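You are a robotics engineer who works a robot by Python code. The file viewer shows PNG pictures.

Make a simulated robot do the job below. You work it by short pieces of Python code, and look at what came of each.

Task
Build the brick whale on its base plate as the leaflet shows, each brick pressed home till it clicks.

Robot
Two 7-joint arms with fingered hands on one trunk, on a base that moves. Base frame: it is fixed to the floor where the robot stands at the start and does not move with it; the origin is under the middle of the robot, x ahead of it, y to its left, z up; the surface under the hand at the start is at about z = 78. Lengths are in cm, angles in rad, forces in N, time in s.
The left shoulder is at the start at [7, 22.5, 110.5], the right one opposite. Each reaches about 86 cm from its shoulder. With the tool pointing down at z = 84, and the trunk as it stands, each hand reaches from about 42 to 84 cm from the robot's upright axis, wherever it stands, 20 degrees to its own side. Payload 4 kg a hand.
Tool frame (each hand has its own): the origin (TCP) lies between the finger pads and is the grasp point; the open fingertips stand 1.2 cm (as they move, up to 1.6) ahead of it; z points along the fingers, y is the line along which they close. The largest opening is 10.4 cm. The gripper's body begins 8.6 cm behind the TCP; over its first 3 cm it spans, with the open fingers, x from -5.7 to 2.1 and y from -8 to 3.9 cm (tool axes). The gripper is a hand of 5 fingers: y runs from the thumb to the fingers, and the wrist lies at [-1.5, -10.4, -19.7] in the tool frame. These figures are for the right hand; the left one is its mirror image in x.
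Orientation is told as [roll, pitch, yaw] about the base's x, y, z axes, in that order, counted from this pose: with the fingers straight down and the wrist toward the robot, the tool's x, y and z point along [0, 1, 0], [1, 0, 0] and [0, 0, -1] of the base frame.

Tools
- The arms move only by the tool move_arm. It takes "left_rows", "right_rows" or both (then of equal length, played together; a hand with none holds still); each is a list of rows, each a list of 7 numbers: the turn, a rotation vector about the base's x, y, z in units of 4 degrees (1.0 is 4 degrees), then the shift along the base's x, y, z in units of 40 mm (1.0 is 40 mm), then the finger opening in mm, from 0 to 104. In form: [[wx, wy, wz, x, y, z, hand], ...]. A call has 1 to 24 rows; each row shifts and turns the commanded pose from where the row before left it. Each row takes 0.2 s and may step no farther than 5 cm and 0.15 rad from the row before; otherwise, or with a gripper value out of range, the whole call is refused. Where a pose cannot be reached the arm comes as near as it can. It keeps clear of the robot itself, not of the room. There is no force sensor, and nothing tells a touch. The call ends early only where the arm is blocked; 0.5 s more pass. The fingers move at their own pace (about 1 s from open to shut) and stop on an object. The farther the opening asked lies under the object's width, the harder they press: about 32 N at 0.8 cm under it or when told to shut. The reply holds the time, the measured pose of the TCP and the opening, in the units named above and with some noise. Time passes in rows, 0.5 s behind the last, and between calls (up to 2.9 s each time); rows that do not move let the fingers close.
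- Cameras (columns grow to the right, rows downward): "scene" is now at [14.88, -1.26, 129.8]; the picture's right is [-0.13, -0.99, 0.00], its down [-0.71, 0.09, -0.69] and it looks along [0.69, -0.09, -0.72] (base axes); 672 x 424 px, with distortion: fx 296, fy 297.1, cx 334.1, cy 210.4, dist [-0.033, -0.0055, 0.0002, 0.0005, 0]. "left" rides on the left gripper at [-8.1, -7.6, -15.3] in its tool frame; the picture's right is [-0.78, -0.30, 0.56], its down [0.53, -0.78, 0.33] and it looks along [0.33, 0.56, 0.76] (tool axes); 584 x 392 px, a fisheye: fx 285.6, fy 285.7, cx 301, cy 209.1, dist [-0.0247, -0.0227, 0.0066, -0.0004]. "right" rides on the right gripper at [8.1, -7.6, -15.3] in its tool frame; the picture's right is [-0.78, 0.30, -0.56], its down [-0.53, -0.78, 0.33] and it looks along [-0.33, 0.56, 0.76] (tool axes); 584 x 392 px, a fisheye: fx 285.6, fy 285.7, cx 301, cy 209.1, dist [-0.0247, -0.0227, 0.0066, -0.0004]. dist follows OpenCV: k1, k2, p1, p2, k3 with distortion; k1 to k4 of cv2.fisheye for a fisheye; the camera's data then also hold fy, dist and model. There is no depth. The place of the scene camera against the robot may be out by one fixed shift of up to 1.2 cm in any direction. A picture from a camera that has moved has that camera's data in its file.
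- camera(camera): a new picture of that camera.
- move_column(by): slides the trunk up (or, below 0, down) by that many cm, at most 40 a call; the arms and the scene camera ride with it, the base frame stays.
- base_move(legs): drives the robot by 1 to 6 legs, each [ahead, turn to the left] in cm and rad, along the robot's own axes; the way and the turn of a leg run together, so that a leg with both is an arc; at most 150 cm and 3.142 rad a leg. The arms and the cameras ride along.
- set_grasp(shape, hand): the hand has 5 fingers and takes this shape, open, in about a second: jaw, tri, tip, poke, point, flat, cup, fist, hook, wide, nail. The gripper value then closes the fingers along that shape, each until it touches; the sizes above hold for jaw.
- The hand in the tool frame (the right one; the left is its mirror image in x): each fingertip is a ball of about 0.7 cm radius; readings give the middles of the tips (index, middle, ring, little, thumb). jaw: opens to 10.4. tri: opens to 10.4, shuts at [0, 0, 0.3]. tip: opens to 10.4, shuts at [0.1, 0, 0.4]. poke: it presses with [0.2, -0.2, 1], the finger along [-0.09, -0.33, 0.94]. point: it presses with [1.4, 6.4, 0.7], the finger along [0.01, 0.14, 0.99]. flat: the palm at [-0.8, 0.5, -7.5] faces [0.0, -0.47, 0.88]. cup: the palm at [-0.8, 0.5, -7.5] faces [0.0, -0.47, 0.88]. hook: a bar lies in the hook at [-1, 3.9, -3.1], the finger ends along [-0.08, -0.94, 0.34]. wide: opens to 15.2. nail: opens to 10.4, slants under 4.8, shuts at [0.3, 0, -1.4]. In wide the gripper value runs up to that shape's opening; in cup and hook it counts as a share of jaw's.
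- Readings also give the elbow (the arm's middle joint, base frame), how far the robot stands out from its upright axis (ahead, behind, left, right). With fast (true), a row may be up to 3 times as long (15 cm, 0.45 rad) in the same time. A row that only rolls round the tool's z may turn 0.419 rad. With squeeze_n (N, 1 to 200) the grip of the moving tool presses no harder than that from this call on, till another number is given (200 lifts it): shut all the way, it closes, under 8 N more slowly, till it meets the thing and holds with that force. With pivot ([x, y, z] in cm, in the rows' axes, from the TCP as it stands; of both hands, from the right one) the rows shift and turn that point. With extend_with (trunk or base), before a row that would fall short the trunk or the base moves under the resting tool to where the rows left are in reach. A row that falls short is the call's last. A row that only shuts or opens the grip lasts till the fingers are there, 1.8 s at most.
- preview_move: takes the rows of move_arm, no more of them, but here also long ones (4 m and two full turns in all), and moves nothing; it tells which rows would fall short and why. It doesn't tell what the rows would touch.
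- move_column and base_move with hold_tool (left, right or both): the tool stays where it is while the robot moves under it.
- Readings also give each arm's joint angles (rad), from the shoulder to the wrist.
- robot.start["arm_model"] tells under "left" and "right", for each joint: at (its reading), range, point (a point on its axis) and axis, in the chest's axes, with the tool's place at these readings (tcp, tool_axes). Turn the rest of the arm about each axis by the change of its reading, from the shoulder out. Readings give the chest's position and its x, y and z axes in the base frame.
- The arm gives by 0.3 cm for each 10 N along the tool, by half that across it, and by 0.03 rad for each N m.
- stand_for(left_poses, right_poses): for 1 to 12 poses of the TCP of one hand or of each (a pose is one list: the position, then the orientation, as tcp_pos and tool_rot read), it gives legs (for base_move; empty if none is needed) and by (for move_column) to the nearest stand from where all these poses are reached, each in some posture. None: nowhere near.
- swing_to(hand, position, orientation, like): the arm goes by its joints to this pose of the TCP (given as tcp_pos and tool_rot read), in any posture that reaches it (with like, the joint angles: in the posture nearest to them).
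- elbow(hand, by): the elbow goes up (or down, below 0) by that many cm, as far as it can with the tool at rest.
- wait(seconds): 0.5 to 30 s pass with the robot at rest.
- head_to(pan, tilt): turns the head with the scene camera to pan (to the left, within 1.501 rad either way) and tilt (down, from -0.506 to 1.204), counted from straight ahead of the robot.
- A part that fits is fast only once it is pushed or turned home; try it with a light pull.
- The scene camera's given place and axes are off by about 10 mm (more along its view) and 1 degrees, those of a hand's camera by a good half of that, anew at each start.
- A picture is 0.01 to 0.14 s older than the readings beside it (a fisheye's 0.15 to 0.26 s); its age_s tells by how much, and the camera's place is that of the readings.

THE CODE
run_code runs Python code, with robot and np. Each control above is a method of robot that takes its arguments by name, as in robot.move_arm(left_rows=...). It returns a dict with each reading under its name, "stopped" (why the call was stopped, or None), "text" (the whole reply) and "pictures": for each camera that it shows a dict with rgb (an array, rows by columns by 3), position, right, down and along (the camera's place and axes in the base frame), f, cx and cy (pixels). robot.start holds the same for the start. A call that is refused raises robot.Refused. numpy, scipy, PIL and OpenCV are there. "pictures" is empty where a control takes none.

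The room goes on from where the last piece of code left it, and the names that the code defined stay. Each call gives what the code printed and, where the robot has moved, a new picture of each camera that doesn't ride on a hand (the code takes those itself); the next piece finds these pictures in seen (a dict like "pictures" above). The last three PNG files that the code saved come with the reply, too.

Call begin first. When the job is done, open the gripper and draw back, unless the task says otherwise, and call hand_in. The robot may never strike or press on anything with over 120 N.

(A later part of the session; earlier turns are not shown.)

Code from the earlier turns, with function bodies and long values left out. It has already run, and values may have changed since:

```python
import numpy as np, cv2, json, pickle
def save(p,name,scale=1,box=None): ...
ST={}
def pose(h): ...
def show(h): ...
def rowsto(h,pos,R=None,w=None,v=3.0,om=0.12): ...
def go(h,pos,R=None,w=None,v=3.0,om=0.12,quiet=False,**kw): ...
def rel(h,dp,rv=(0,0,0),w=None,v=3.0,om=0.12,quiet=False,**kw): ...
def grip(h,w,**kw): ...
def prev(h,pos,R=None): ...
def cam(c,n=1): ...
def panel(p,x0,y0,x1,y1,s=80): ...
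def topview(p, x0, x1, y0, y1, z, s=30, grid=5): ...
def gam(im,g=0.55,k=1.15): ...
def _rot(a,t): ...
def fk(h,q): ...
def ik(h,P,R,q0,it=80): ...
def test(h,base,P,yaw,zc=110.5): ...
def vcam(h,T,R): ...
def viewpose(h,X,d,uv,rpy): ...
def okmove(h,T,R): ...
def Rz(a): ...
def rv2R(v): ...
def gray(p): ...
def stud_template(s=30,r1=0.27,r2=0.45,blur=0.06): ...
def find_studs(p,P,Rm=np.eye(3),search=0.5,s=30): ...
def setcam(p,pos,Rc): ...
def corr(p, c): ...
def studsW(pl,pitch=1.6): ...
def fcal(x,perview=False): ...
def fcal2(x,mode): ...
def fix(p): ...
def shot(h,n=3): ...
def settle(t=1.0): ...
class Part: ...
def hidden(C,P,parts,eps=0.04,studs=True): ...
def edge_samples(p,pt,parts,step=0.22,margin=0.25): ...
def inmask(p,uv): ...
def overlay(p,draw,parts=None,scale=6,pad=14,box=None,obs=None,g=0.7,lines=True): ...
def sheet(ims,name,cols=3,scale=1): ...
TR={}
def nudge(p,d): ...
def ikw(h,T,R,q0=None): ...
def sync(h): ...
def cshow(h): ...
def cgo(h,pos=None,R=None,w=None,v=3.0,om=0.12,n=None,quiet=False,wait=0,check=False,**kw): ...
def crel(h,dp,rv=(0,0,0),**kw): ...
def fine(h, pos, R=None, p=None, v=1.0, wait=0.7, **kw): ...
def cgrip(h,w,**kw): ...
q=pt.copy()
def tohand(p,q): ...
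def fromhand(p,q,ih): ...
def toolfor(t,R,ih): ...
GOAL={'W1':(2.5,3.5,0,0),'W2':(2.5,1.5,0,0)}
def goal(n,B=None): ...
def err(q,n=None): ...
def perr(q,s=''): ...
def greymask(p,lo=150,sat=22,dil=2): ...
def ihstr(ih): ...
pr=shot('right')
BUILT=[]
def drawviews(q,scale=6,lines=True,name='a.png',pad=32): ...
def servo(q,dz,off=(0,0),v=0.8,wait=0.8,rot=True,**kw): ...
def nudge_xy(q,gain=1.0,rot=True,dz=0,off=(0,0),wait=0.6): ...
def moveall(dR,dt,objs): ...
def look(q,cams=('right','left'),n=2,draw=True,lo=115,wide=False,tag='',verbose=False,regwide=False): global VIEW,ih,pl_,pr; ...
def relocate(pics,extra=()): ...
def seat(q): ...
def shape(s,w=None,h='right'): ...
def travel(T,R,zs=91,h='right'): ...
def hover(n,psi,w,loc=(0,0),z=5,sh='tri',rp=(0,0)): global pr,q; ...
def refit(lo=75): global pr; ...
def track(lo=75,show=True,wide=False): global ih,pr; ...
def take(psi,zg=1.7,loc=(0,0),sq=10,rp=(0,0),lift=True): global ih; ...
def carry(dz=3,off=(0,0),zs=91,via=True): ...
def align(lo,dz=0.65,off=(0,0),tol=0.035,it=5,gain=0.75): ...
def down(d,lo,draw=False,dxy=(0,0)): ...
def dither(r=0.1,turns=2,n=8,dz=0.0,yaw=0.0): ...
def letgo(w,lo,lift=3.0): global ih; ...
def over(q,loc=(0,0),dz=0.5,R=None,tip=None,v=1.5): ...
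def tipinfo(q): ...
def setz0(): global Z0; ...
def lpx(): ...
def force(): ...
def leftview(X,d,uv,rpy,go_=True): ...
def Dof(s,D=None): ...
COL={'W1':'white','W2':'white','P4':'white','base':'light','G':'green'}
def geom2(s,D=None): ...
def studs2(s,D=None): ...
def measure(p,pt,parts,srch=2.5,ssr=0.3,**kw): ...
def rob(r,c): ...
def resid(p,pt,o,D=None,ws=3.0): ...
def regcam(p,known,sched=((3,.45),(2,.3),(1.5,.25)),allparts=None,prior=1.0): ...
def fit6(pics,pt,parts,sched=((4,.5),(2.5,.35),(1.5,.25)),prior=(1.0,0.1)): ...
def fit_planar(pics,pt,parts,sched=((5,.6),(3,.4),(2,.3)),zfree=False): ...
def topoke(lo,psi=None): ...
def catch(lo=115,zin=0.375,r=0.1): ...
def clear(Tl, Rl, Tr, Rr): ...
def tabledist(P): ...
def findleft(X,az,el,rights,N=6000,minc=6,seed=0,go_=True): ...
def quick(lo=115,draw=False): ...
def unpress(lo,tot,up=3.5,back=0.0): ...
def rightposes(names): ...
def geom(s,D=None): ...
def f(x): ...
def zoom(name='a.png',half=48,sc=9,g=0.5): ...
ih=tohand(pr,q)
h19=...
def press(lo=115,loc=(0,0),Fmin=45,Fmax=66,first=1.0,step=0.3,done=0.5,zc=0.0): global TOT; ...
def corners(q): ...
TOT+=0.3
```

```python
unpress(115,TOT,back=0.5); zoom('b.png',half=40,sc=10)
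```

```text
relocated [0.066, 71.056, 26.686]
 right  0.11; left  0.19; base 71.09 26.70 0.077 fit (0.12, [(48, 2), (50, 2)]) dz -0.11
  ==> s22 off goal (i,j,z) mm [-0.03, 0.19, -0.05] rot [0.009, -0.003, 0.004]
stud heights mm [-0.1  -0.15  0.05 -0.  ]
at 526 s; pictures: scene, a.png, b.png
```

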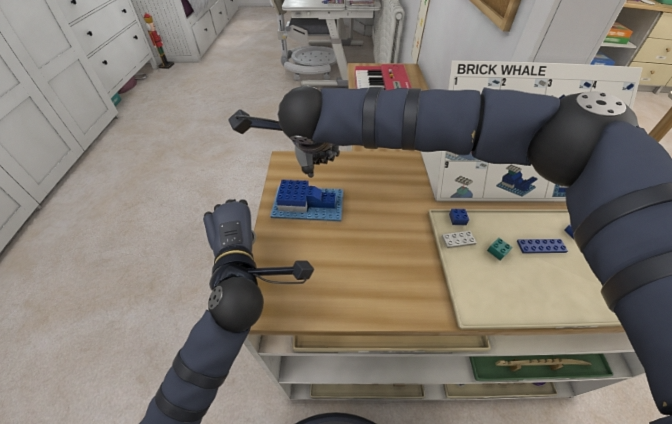

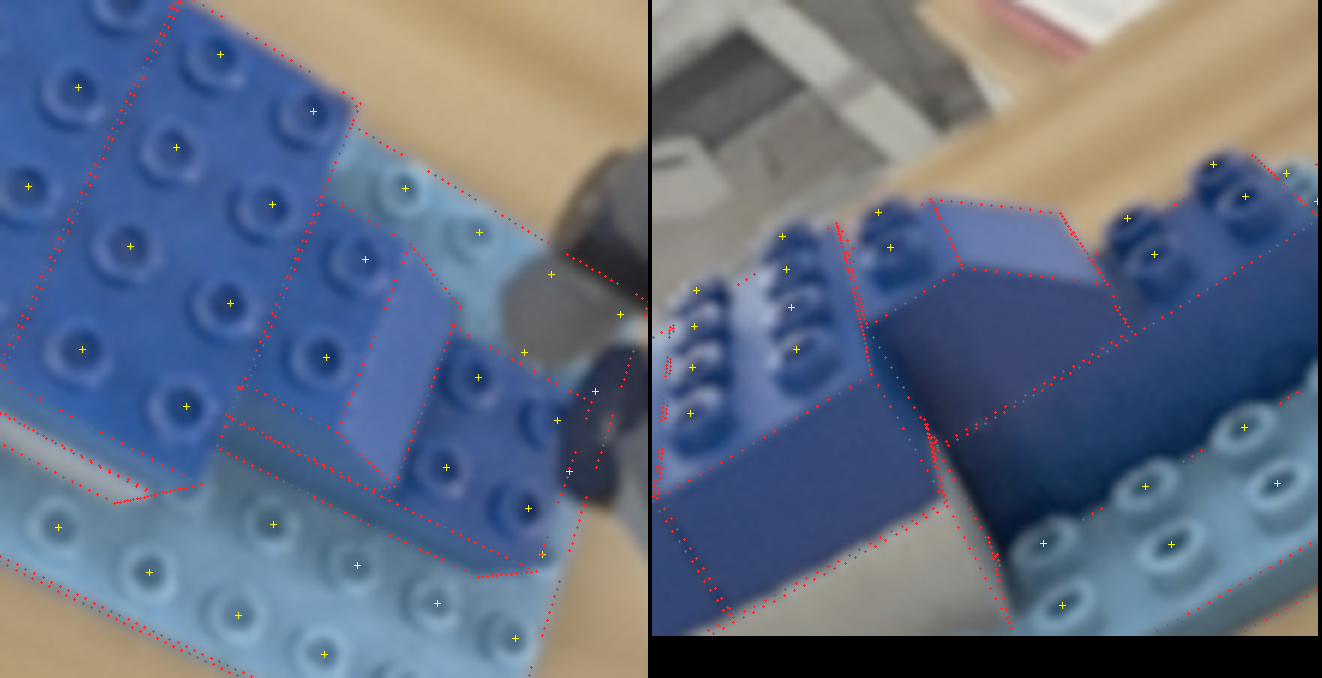

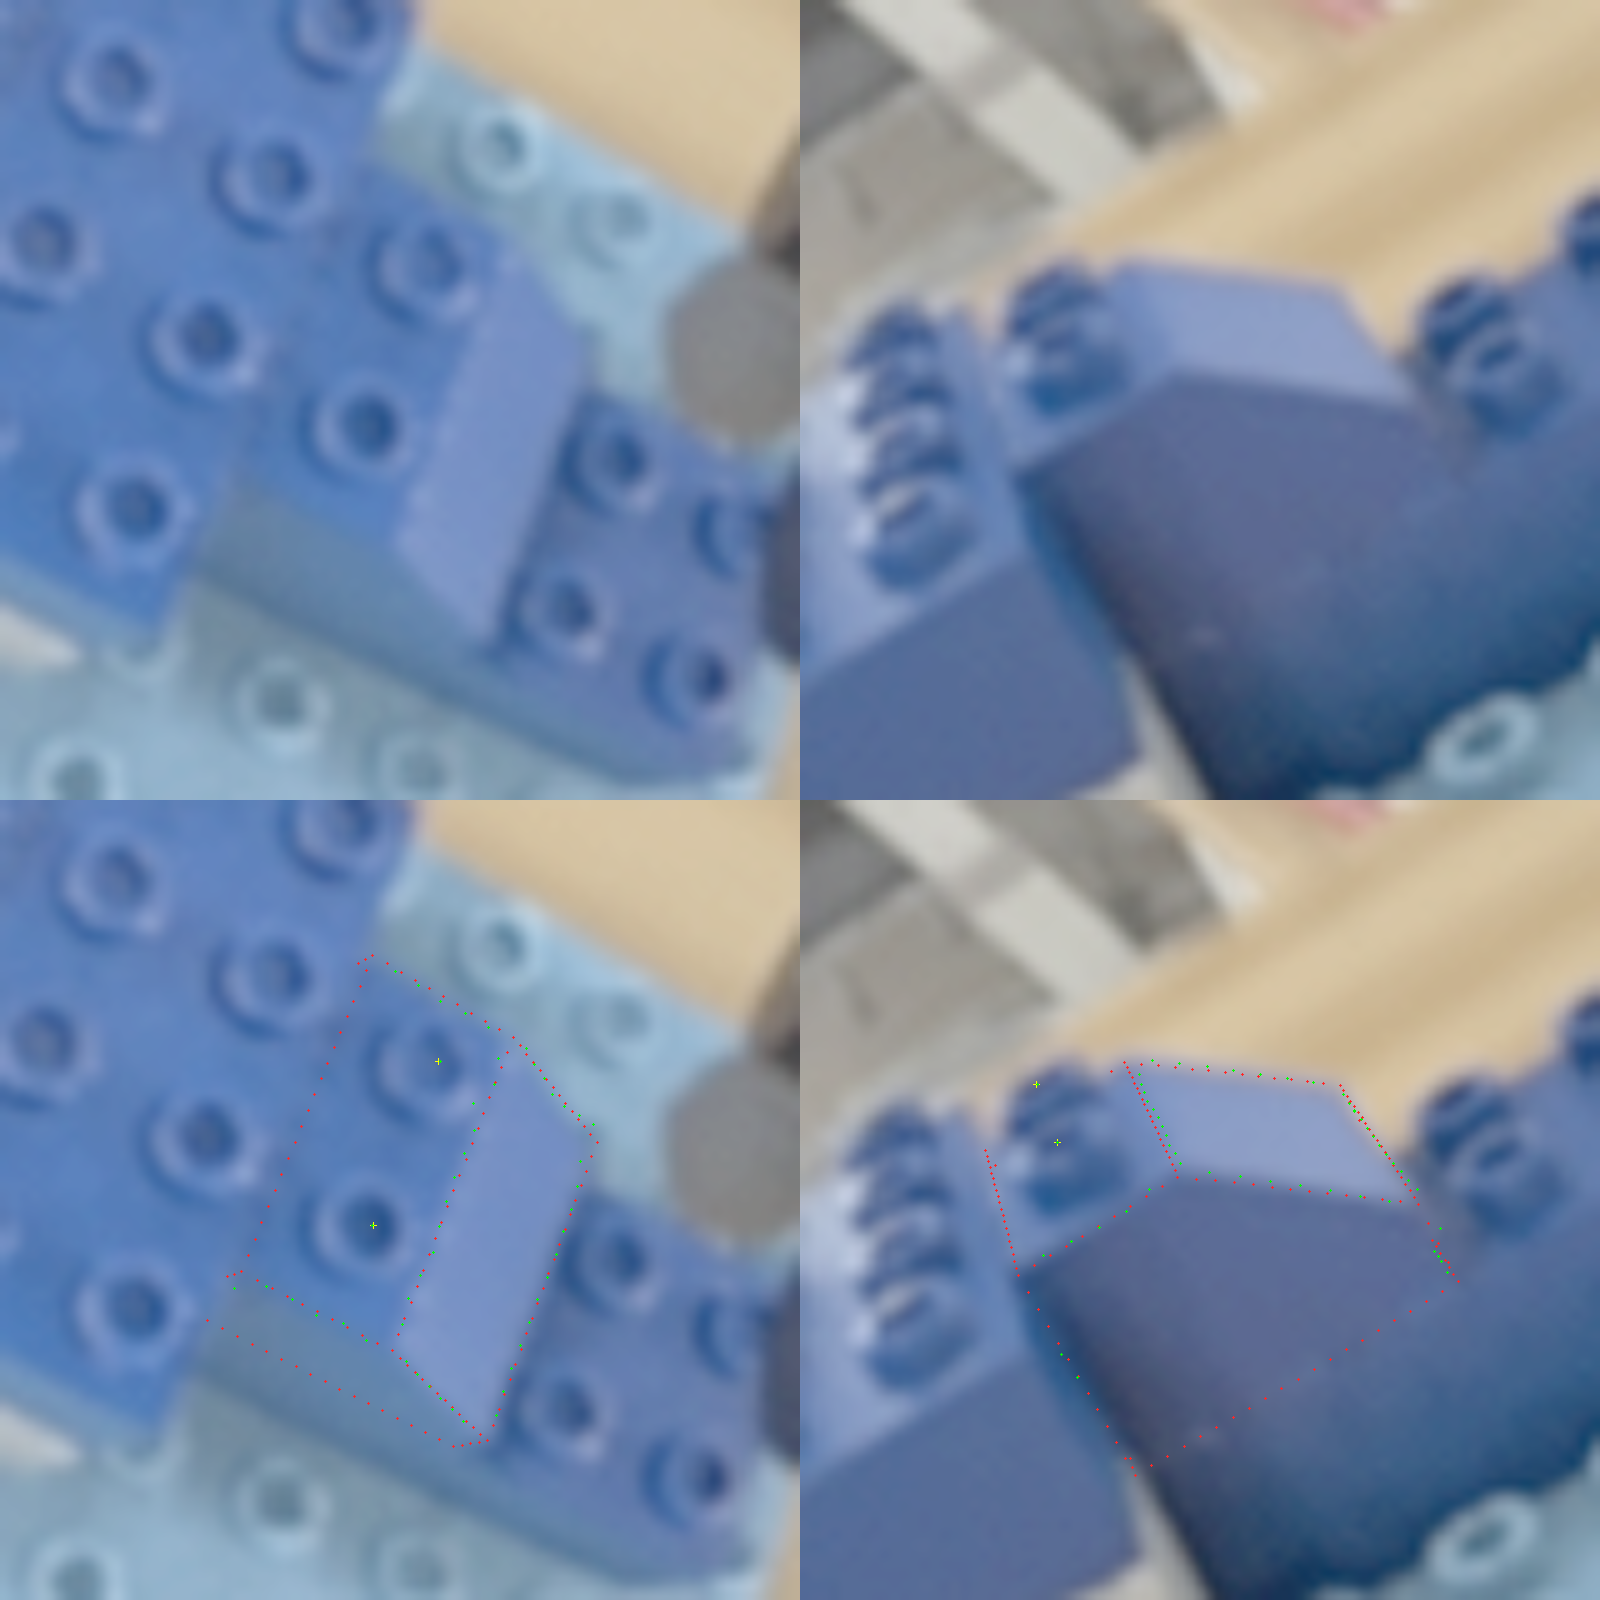

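```python
seat(q); BUILT.append(q); GOAL['b22']=(7.5,2.5,1.92,-np.pi/2)
crel('right',[-4,-8,5],quiet=True)
hover('b22',TR['b22'].yaw()+np.pi,48)
save(pr,'b.png',1.5)
```

```text
width 4.8 [[0.75, 3.13, 0.38], [-0.92, 3.13, 0.36], [-2.41, -0.67, -5.5], [-3.64, -0.82, -6.16], [0.04, -3.16, 0.27]]
right at [71.31 -7.44 83.57] [0.009, -0.001, 1.696] | off cmd [0.35 0.09 0.04] [-0.0, 0.009, 0.004] w 4.81 q [1.4, 0.9, -1.5, 1.3, 2.1, -1.3, -1.3]
(0.166, 90) b22 t=[71.046 -7.476 78.534] rpy=[0.000 0.000 -1.446] moved [0.09 0.05 0.  ]
at 535 s; pictures: scene, a.png, b.png
```

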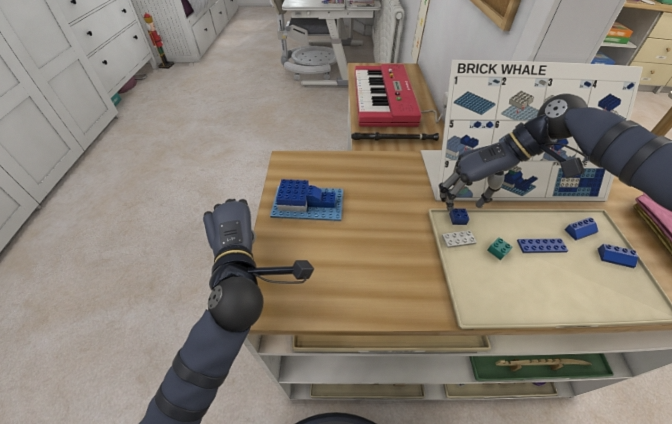

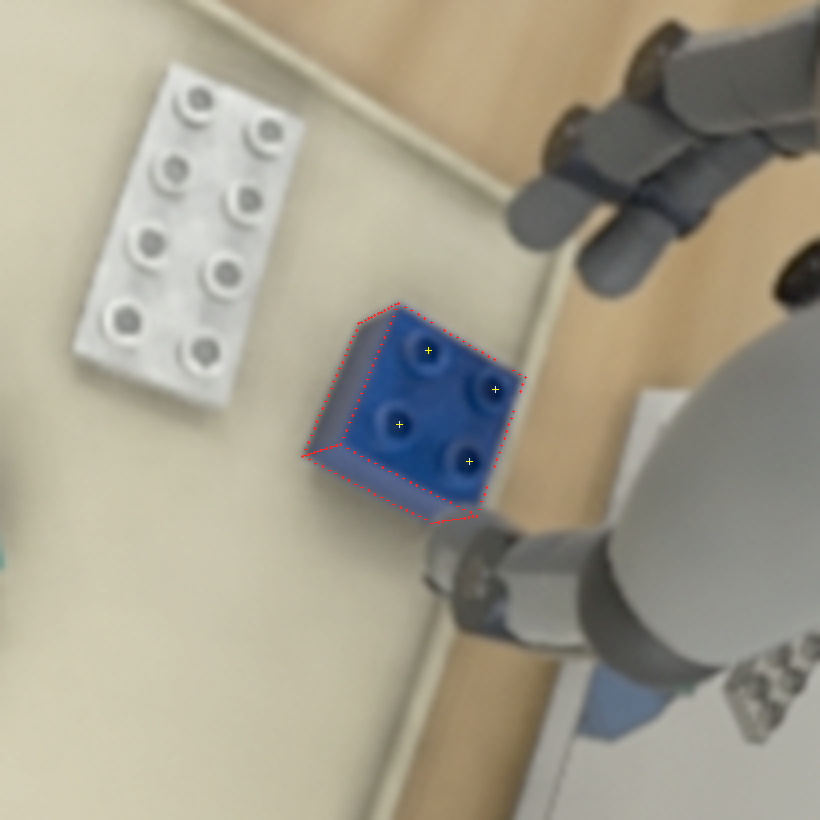

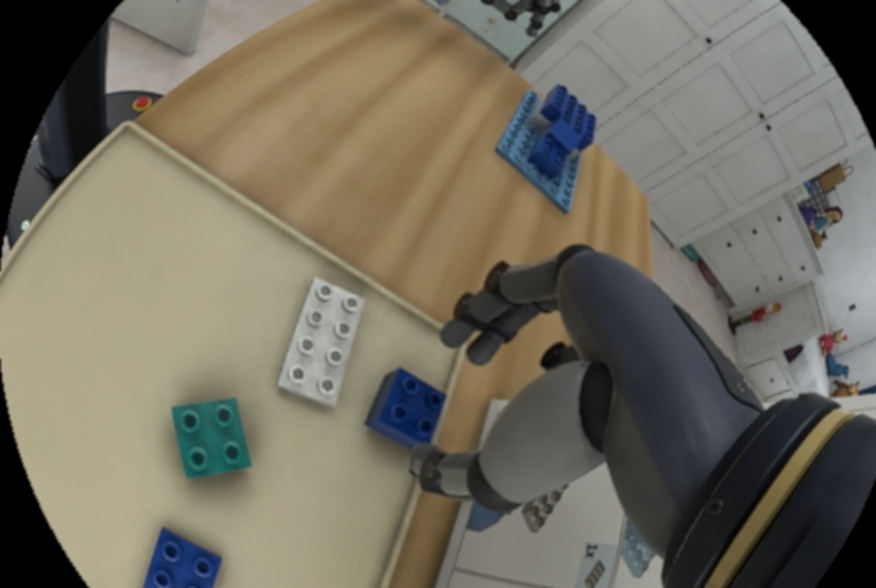

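```python
take(q.yaw()+np.pi,zg=1.7,sq=10)
import shutil; shutil.copy('a.png','b.png')
carry(2.6,(0.3,0))
look(q,n=2,wide=True,draw=False)
servo(q,1.2,(0.25,0),v=0.5); look(q)
```

```text
(0.171, 87) b22 t=[70.980 -7.469 78.534] rpy=[0.000 0.000 -1.460] moved [-0.07  0.01  0.  ]
right at [71.16 -7.55 80.32] [0.0, 0.0, 1.697] | off cmd [0.33 0.18 0.11] [-0.002, 0.008, 0.006] w 4.81 q [1.3, 0.9, -1.5, 1.2, 2.1, -1.2, -1.4]
width 2.69 [[0.89, 1.76, 0.33], [-0.9, 1.91, 0.37], [-2.52, -0.71, -5.58], [-3.55, -0.82, -6.19], [-0.01, -2.28, 0.38]]
(0.227, [(44, 4)]) in hand [0.234, -0.616, 1.005] [0.037, -0.043, 3.093] w 2.64 [[0.76, 1.88, 0.42], [-0.9, 1.91, 0.37], [-0.01, -2.28, 0.38]] b22 t=[70.757 -8.232 79.285] rpy=[0.037 -0.043 -1.494]
(0.17, [(44, 4)]) in hand [0.294, -0.743, 0.842] [0.044, -0.069, 3.094] w 2.64 [[0.76, 1.88, 0.42], [-0.9, 1.91, 0.37], [-0.01, -2.28, 0.38]] b22 t=[70.960 -8.420 84.982] rpy=[0.045 -0.070 -1.493]
tool [72.2  21.38 84.14] [ 0.04 -0.07  0.12]
right at [72.45 21.75 83.99] [0.051, -0.072, 0.128] | off cmd [ 0.25  0.37 -0.15] [0.01, 0.0, 0.007] w 2.74 q [1.6, 0.3, -1.8, 1.5, 0.8, -1.2, 1.5]
 right  0.16; left  0.17; base 71.05 26.77 0.076 fit (0.147, [(58, 4), (67, 1)]) in hand [0.014, -0.099, 1.623] [-0.006, 0.026, 3.124] w 2.74 dz -0.22
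  ==> b22 off goal (i,j,z) mm [2.98, 10.65, 16.37] rot [0.095, 0.057, 0.033]
 right  0.13; left  0.19; base 71.08 26.71 0.075 fit (0.113, [(54, 4), (63, 0)]) in hand [0.027, -0.138, 1.644] [-0.012, 0.011, 3.125] w 2.74 dz -0.05
  ==> b22 off goal (i,j,z) mm [3.24, -2.1, 13.52] rot [-0.018, 0.004, 0.004]
at 553 s; pictures: scene, b.png, a.png
```

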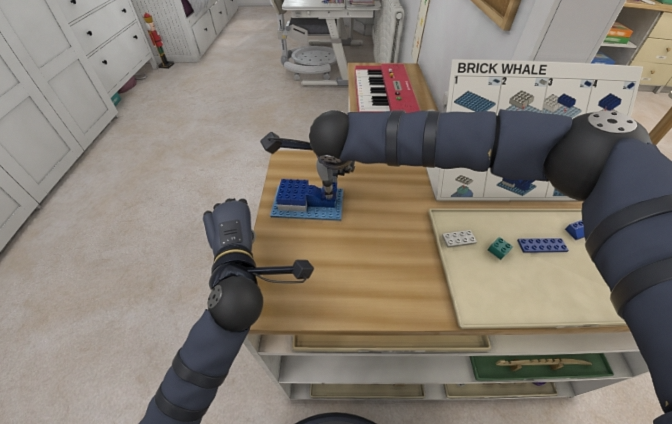

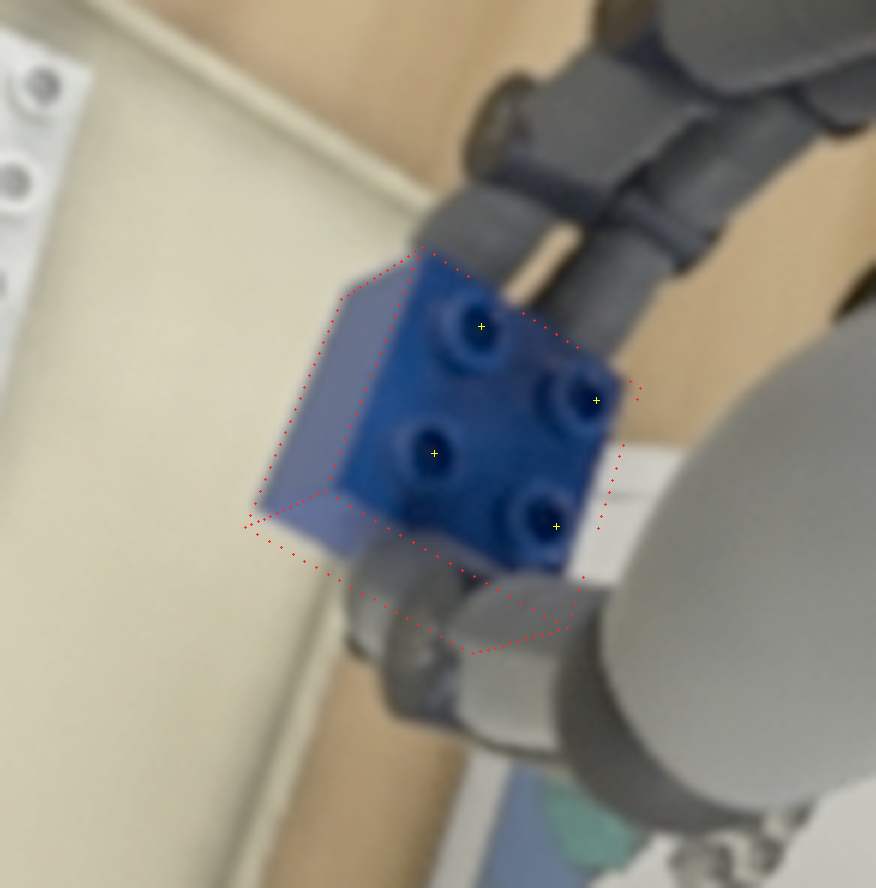

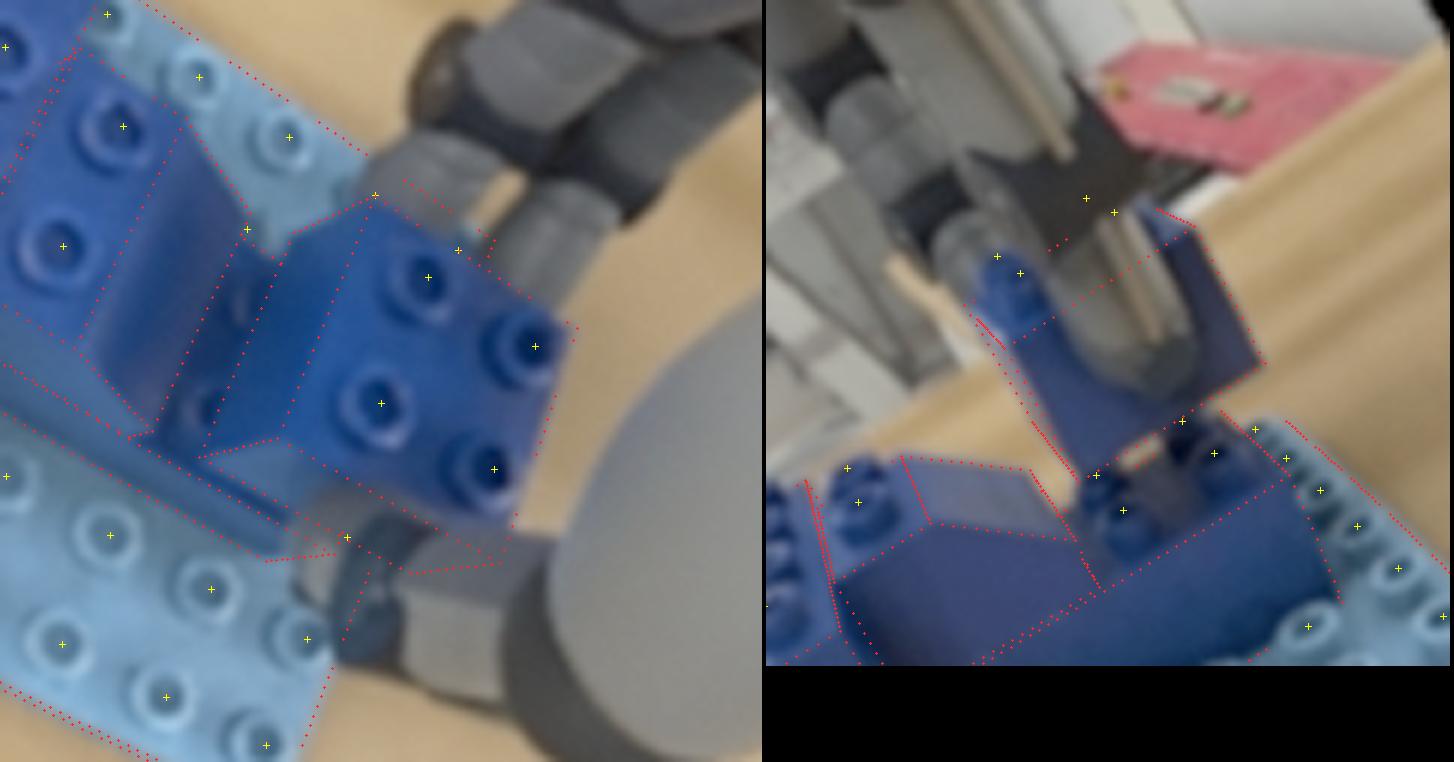

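```python
def track(lo=75,show=True,wide=False):
    global ih,pr
    pr=shot('right',2); pr['mask']=greymask(pr,lo if COL.get(q.name)=='white' else 125,14)
    if ih is not None: fromhand(pr,q,ih)
    z0=q.t[2]
    if wide: fit_planar([pr],q,[q],((7,.7),(4,.5),(2.5,.35)))
    m=fit6([pr],q,[q],sched=((2.5,.4),(1.5,.25)),prior=(0.05,0.02)); ih=tohand(pr,q)
    if show: print(m,ihstr(ih),'w',ST['right_width'],[ST['right_fingertips'][k] for k in(0,1,4)],q)
servo(q,0.6,(0.15,0),v=0.3); look(q,draw=False)
print(align(115,dz=0.58,off=(0.02,0),it=4))
catch(); zoom(half=44,sc=9)
```

```text
right  0.15; left  0.16; base 71.28 26.66 0.066 fit (0.142, [(41, 4), (51, 0)]) in hand [0.018, -0.144, 1.682] [0.009, 0.011, 3.11] w 2.58 dz 0.05
  ==> b22 off goal (i,j,z) mm [0.79, -0.04, 6.62] rot [0.002, -0.022, -0.008]
 right  0.15; left  0.17; base 71.31 26.60 0.067 fit (0.126, [(41, 4), (53, 0)]) in hand [0.018, -0.148, 1.67] [0.013, 0.011, 3.111] w 2.58 dz 0.06
  ==> b22 off goal (i,j,z) mm [0.84, 0.13, 6.24] rot [-0.0, -0.012, -0.007]
 right  0.16; left  0.17; base 71.24 26.63 0.067 fit (0.143, [(41, 4), (46, 0)]) in hand [0.014, -0.15, 1.683] [0.012, 0.008, 3.113] w 2.58 dz 0.05
  ==> b22 off goal (i,j,z) mm [1.01, -0.77, 5.99] rot [-0.002, -0.013, 0.003]
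 right  0.15; left  0.16; base 71.25 26.65 0.067 fit (0.158, [(38, 4), (46, 0)]) in hand [-0.024, -0.119, 1.684] [0.002, 0.011, 3.122] w 2.53 dz -0.07
  ==> b22 off goal (i,j,z) mm [0.34, -0.46, 4.75] rot [0.0, -0.003, 0.012]
 right  0.15; left  0.16; base 71.30 26.66 0.068 fit (0.162, [(38, 4), (46, 0)]) in hand [-0.02, -0.095, 1.667] [0.002, 0.023, 3.127] w 2.53 dz -0.07
  ==> b22 off goal (i,j,z) mm [-0.23, 0.56, 5.73] rot [0.012, -0.002, 0.006]
False
 right  0.15; left  0.18; base 71.21 26.69 0.070 fit (0.14, [(36, 4), (47, 0)]) in hand [-0.015, -0.117, 1.659] [-0.002, 0.006, 3.124] w 2.61 dz -0.00
  ==> b22 off goal (i,j,z) mm [-0.01, 0.14, 3.43] rot [-0.002, 0.003, 0.002]
force 2.151923569105918
at 564 s; pictures: scene, a.png
```

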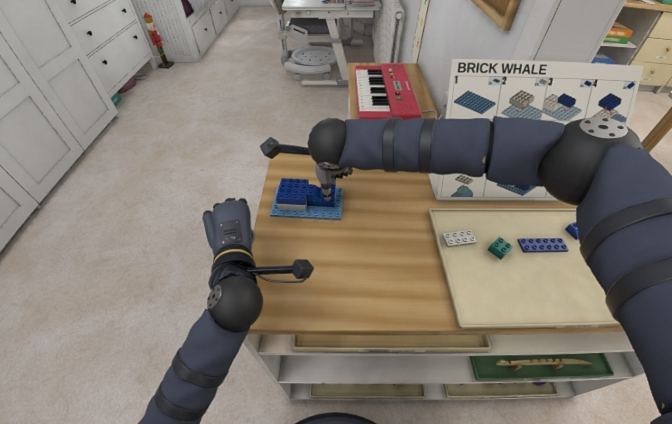

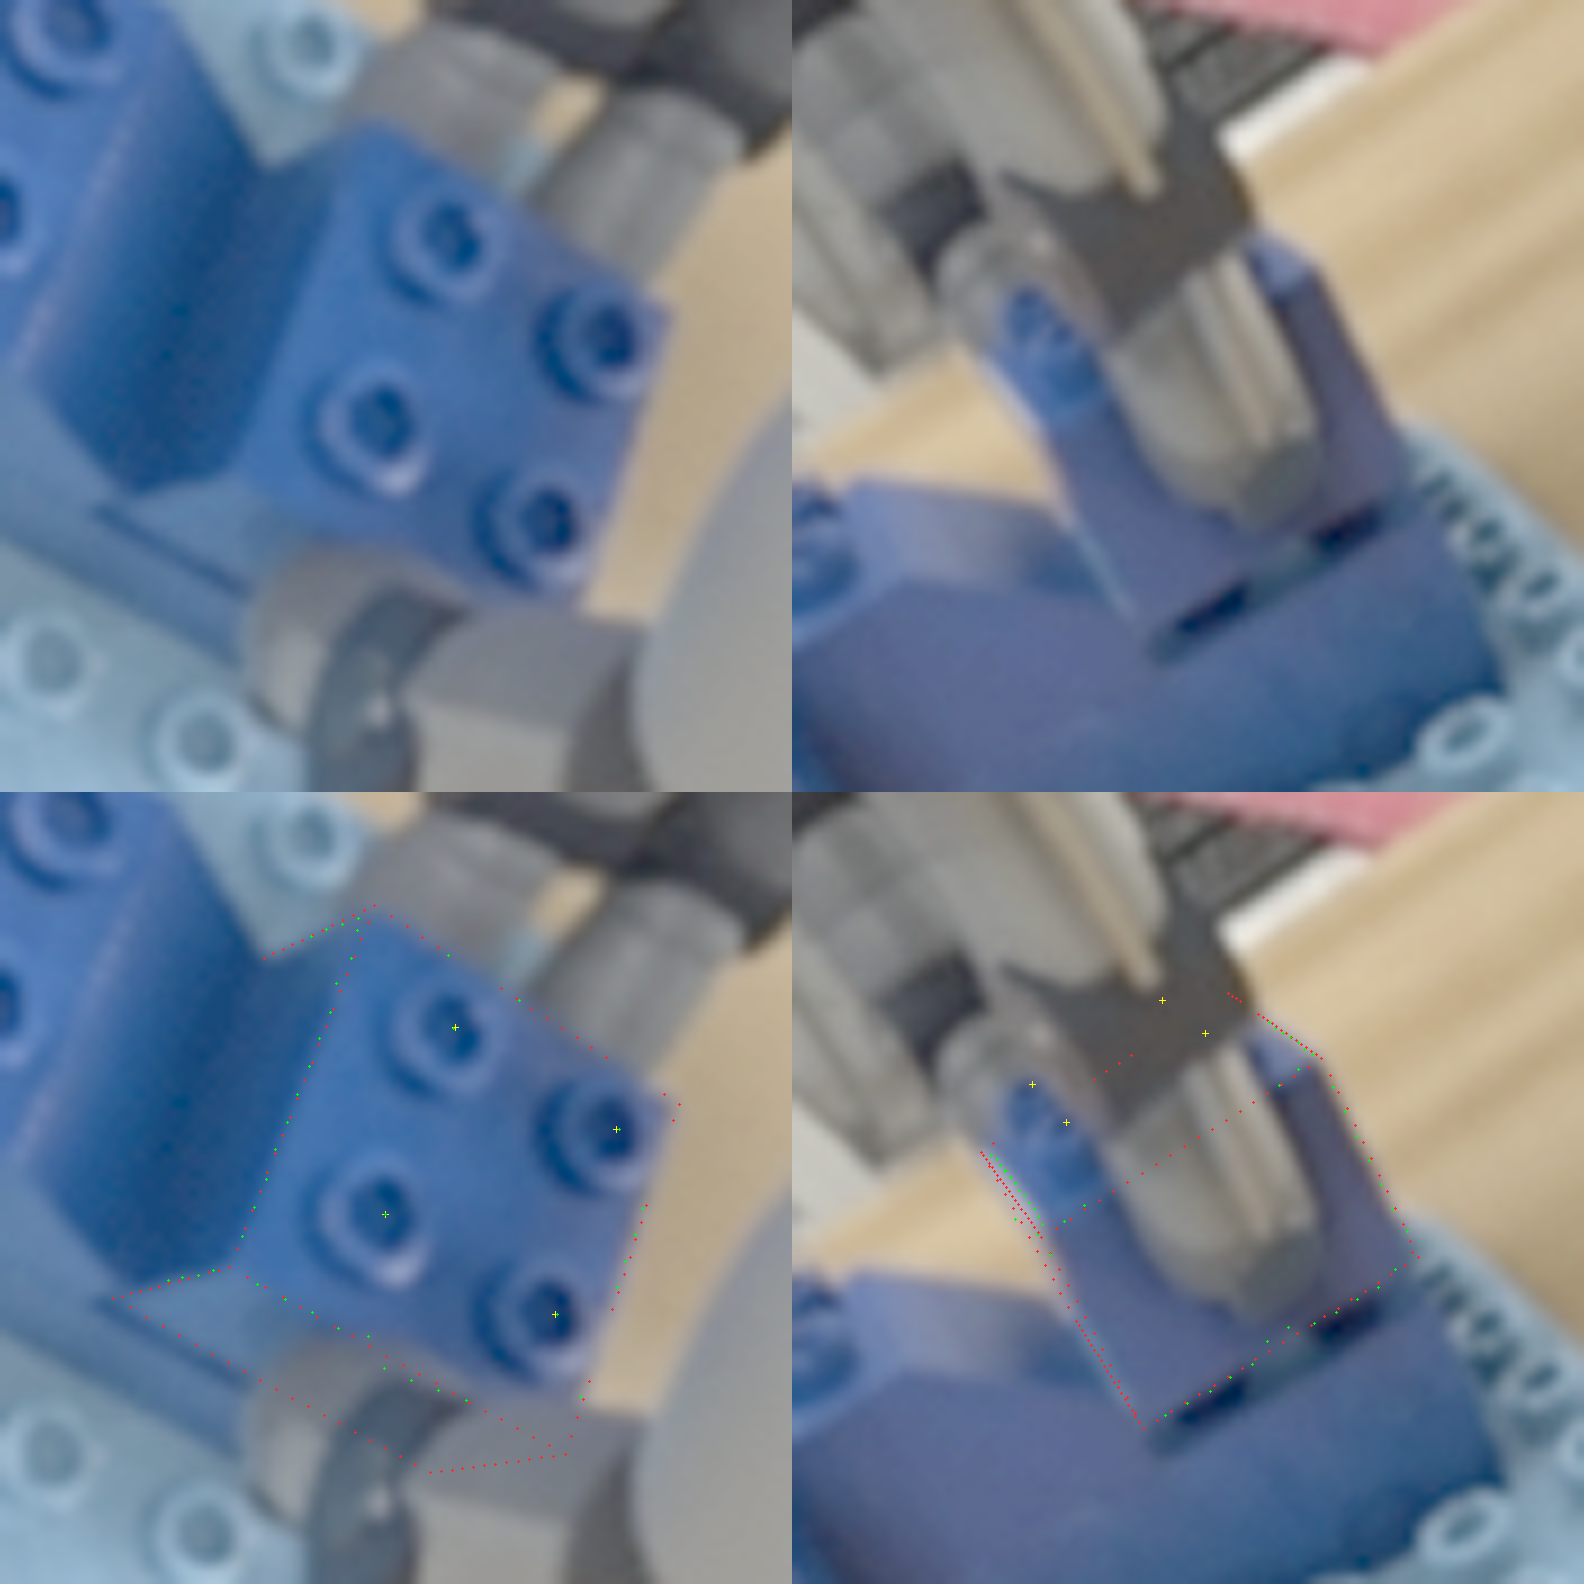

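```python
down(0.12,115)
crel('right',[-0.9,-0.1,0],(0,0,0.02),v=0.12,wait=0.5,quiet=True); quick()
down(0.25,115)
assert np.abs(err(q)[0][:2]).max()<0.07 and err(q)[0][2]<0.37
letgo(48,115); topoke(115)
press(first=0.9,Fmin=45,Fmax=66); print(corners(q)); zoom(half=40,sc=10)
```

```text
right  0.15; left  0.19; base 71.23 26.72 0.070 fit (0.117, [(37, 4), (46, 0)]) in hand [-0.02, -0.124, 1.654] [0.003, 0.003, 3.118] w 2.61 dz 0.10
  ==> b22 off goal (i,j,z) mm [0.13, 0.2, 3.3] rot [-0.004, -0.003, -0.003]
 relocated [0.06, 70.381, 26.715]
 right  0.16; left  0.19; base 70.41 26.73 0.066 fit (0.132, [(38, 4), (47, 0)]) in hand [0.004, -0.126, 1.646] [0.008, -0.0, 3.102] w 2.60 dz 0.08
  ==> b22 off goal (i,j,z) mm [0.08, 0.18, 3.22] rot [-0.002, -0.005, -0.0]
 right  0.15; left  0.18; base 70.40 26.73 0.067 fit (0.159, [(38, 4), (41, 0)]) in hand [-0.016, -0.114, 1.595] [0.013, 0.014, 3.105] w 2.60 dz 0.30
  ==> b22 off goal (i,j,z) mm [0.07, 0.25, 3.38] rot [0.014, -0.01, 0.002]
[[0.87, 3.1, 0.41], [-0.93, 3.11, 0.41], [0.02, -3.14, 0.28]]
width 0.0 [[0.18, 0.01, 0.33], [-0.89, -0.3, -4.64], [-2.59, -0.7, -5.47], [-3.74, -0.8, -6.08], [0.56, -0.27, -4.14]]
 right  0.12; left  0.20; base 70.36 26.70 0.068 fit (0.123, [(53, 4), (59, 4)]) dz -0.13
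  ==> b22 off goal (i,j,z) mm [-0.2, 0.08, 2.87] rot [0.005, 0.008, 0.008]
 right  0.14; left  0.19; base 70.32 26.72 0.068 fit (0.111, [(51, 3), (61, 4)]) dz -0.13
  ==> b22 off goal (i,j,z) mm [-0.06, 0.13, 2.83] rot [0.003, 0.003, -0.002]
 right  0.15; left  0.20; base 70.34 26.70 0.068 fit (0.101, [(46, 3), (57, 2)]) dz -0.09
  ==> b22 off goal (i,j,z) mm [0.02, 0.17, 2.82] rot [0.002, 0.001, -0.003]
   tip in part [-0.03 -0.04  0.99] tip [0.33, -0.03, 0.3] force ~0 N
 right  0.15; left  0.18; base 70.40 26.60 0.071 fit (0.119, [(43, 3), (54, 2)]) dz 0.30
  ==> b22 off goal (i,j,z) mm [0.03, 0.46, 2.34] rot [0.017, -0.047, 0.007]
   tip in part [ 0.13 -0.07  0.67] tip [0.35, -0.2, 0.16] force ~13 N
 right  0.15; left  0.19; base 70.35 26.64 0.073 fit (0.136, [(42, 3), (52, 2)]) dz 0.56
  ==> b22 off goal (i,j,z) mm [0.11, 0.47, 2.08] rot [0.008, -0.07, 0.008]
   tip in part [ 0.14 -0.06  0.66] tip [0.35, -0.2, 0.16] force ~22 N
 right  0.15; left  0.20; base 70.35 26.64 0.072 fit (0.184, [(40, 3), (44, 1)]) dz 0.78
  ==> b22 off goal (i,j,z) mm [0.28, 0.96, 2.73] rot [0.007, -0.054, 0.018]
   tip in part [0.09 0.06 0.41] tip [0.24, -0.03, 0.26] force ~29 N
 right  0.15; left  0.18; base 70.35 26.63 0.073 fit (0.165, [(43, 3), (36, 1)]) dz 1.06
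  ==> b22 off goal (i,j,z) mm [0.43, 1.29, 3.67] rot [0.037, -0.071, 0.017]
   tip in part [0.03 0.08 0.3 ] tip [0.24, -0.03, 0.26] force ~38 N
 right  0.16; left  0.17; base 70.32 26.66 0.073 fit (0.165, [(45, 3), (25, 0)]) dz 1.30
  ==> b22 off goal (i,j,z) mm [1.05, 1.46, 5.11] rot [0.124, -0.12, 0.0]
   tip in part [-0.06  0.11  0.1 ] tip [0.24, -0.03, 0.26] force ~46 N
 right  0.15; left  0.19; base 70.33 26.65 0.073 fit (0.133, [(45, 3), (24, 1)]) dz 1.58
  ==> b22 off goal (i,j,z) mm [0.81, 1.12, 7.89] rot [0.159, -0.152, 0.005]
   tip in part [-0.09  0.16 -0.32] tip [0.21, -0.09, 0.37] force ~56 N
 right  0.15; left  0.18; base 70.38 26.65 0.074 fit (0.167, [(44, 3), (22, 1)]) dz 1.86
  ==> b22 off goal (i,j,z) mm [0.2, 0.26, 7.03] rot [0.107, -0.125, 0.01]
   tip in part [-0.06  0.1  -0.01] tip [0.34, -0.24, 0.13] force ~65 N
[6.88 8.88 5.18 7.18]
at 588 s; pictures: scene, b.png, a.png
```

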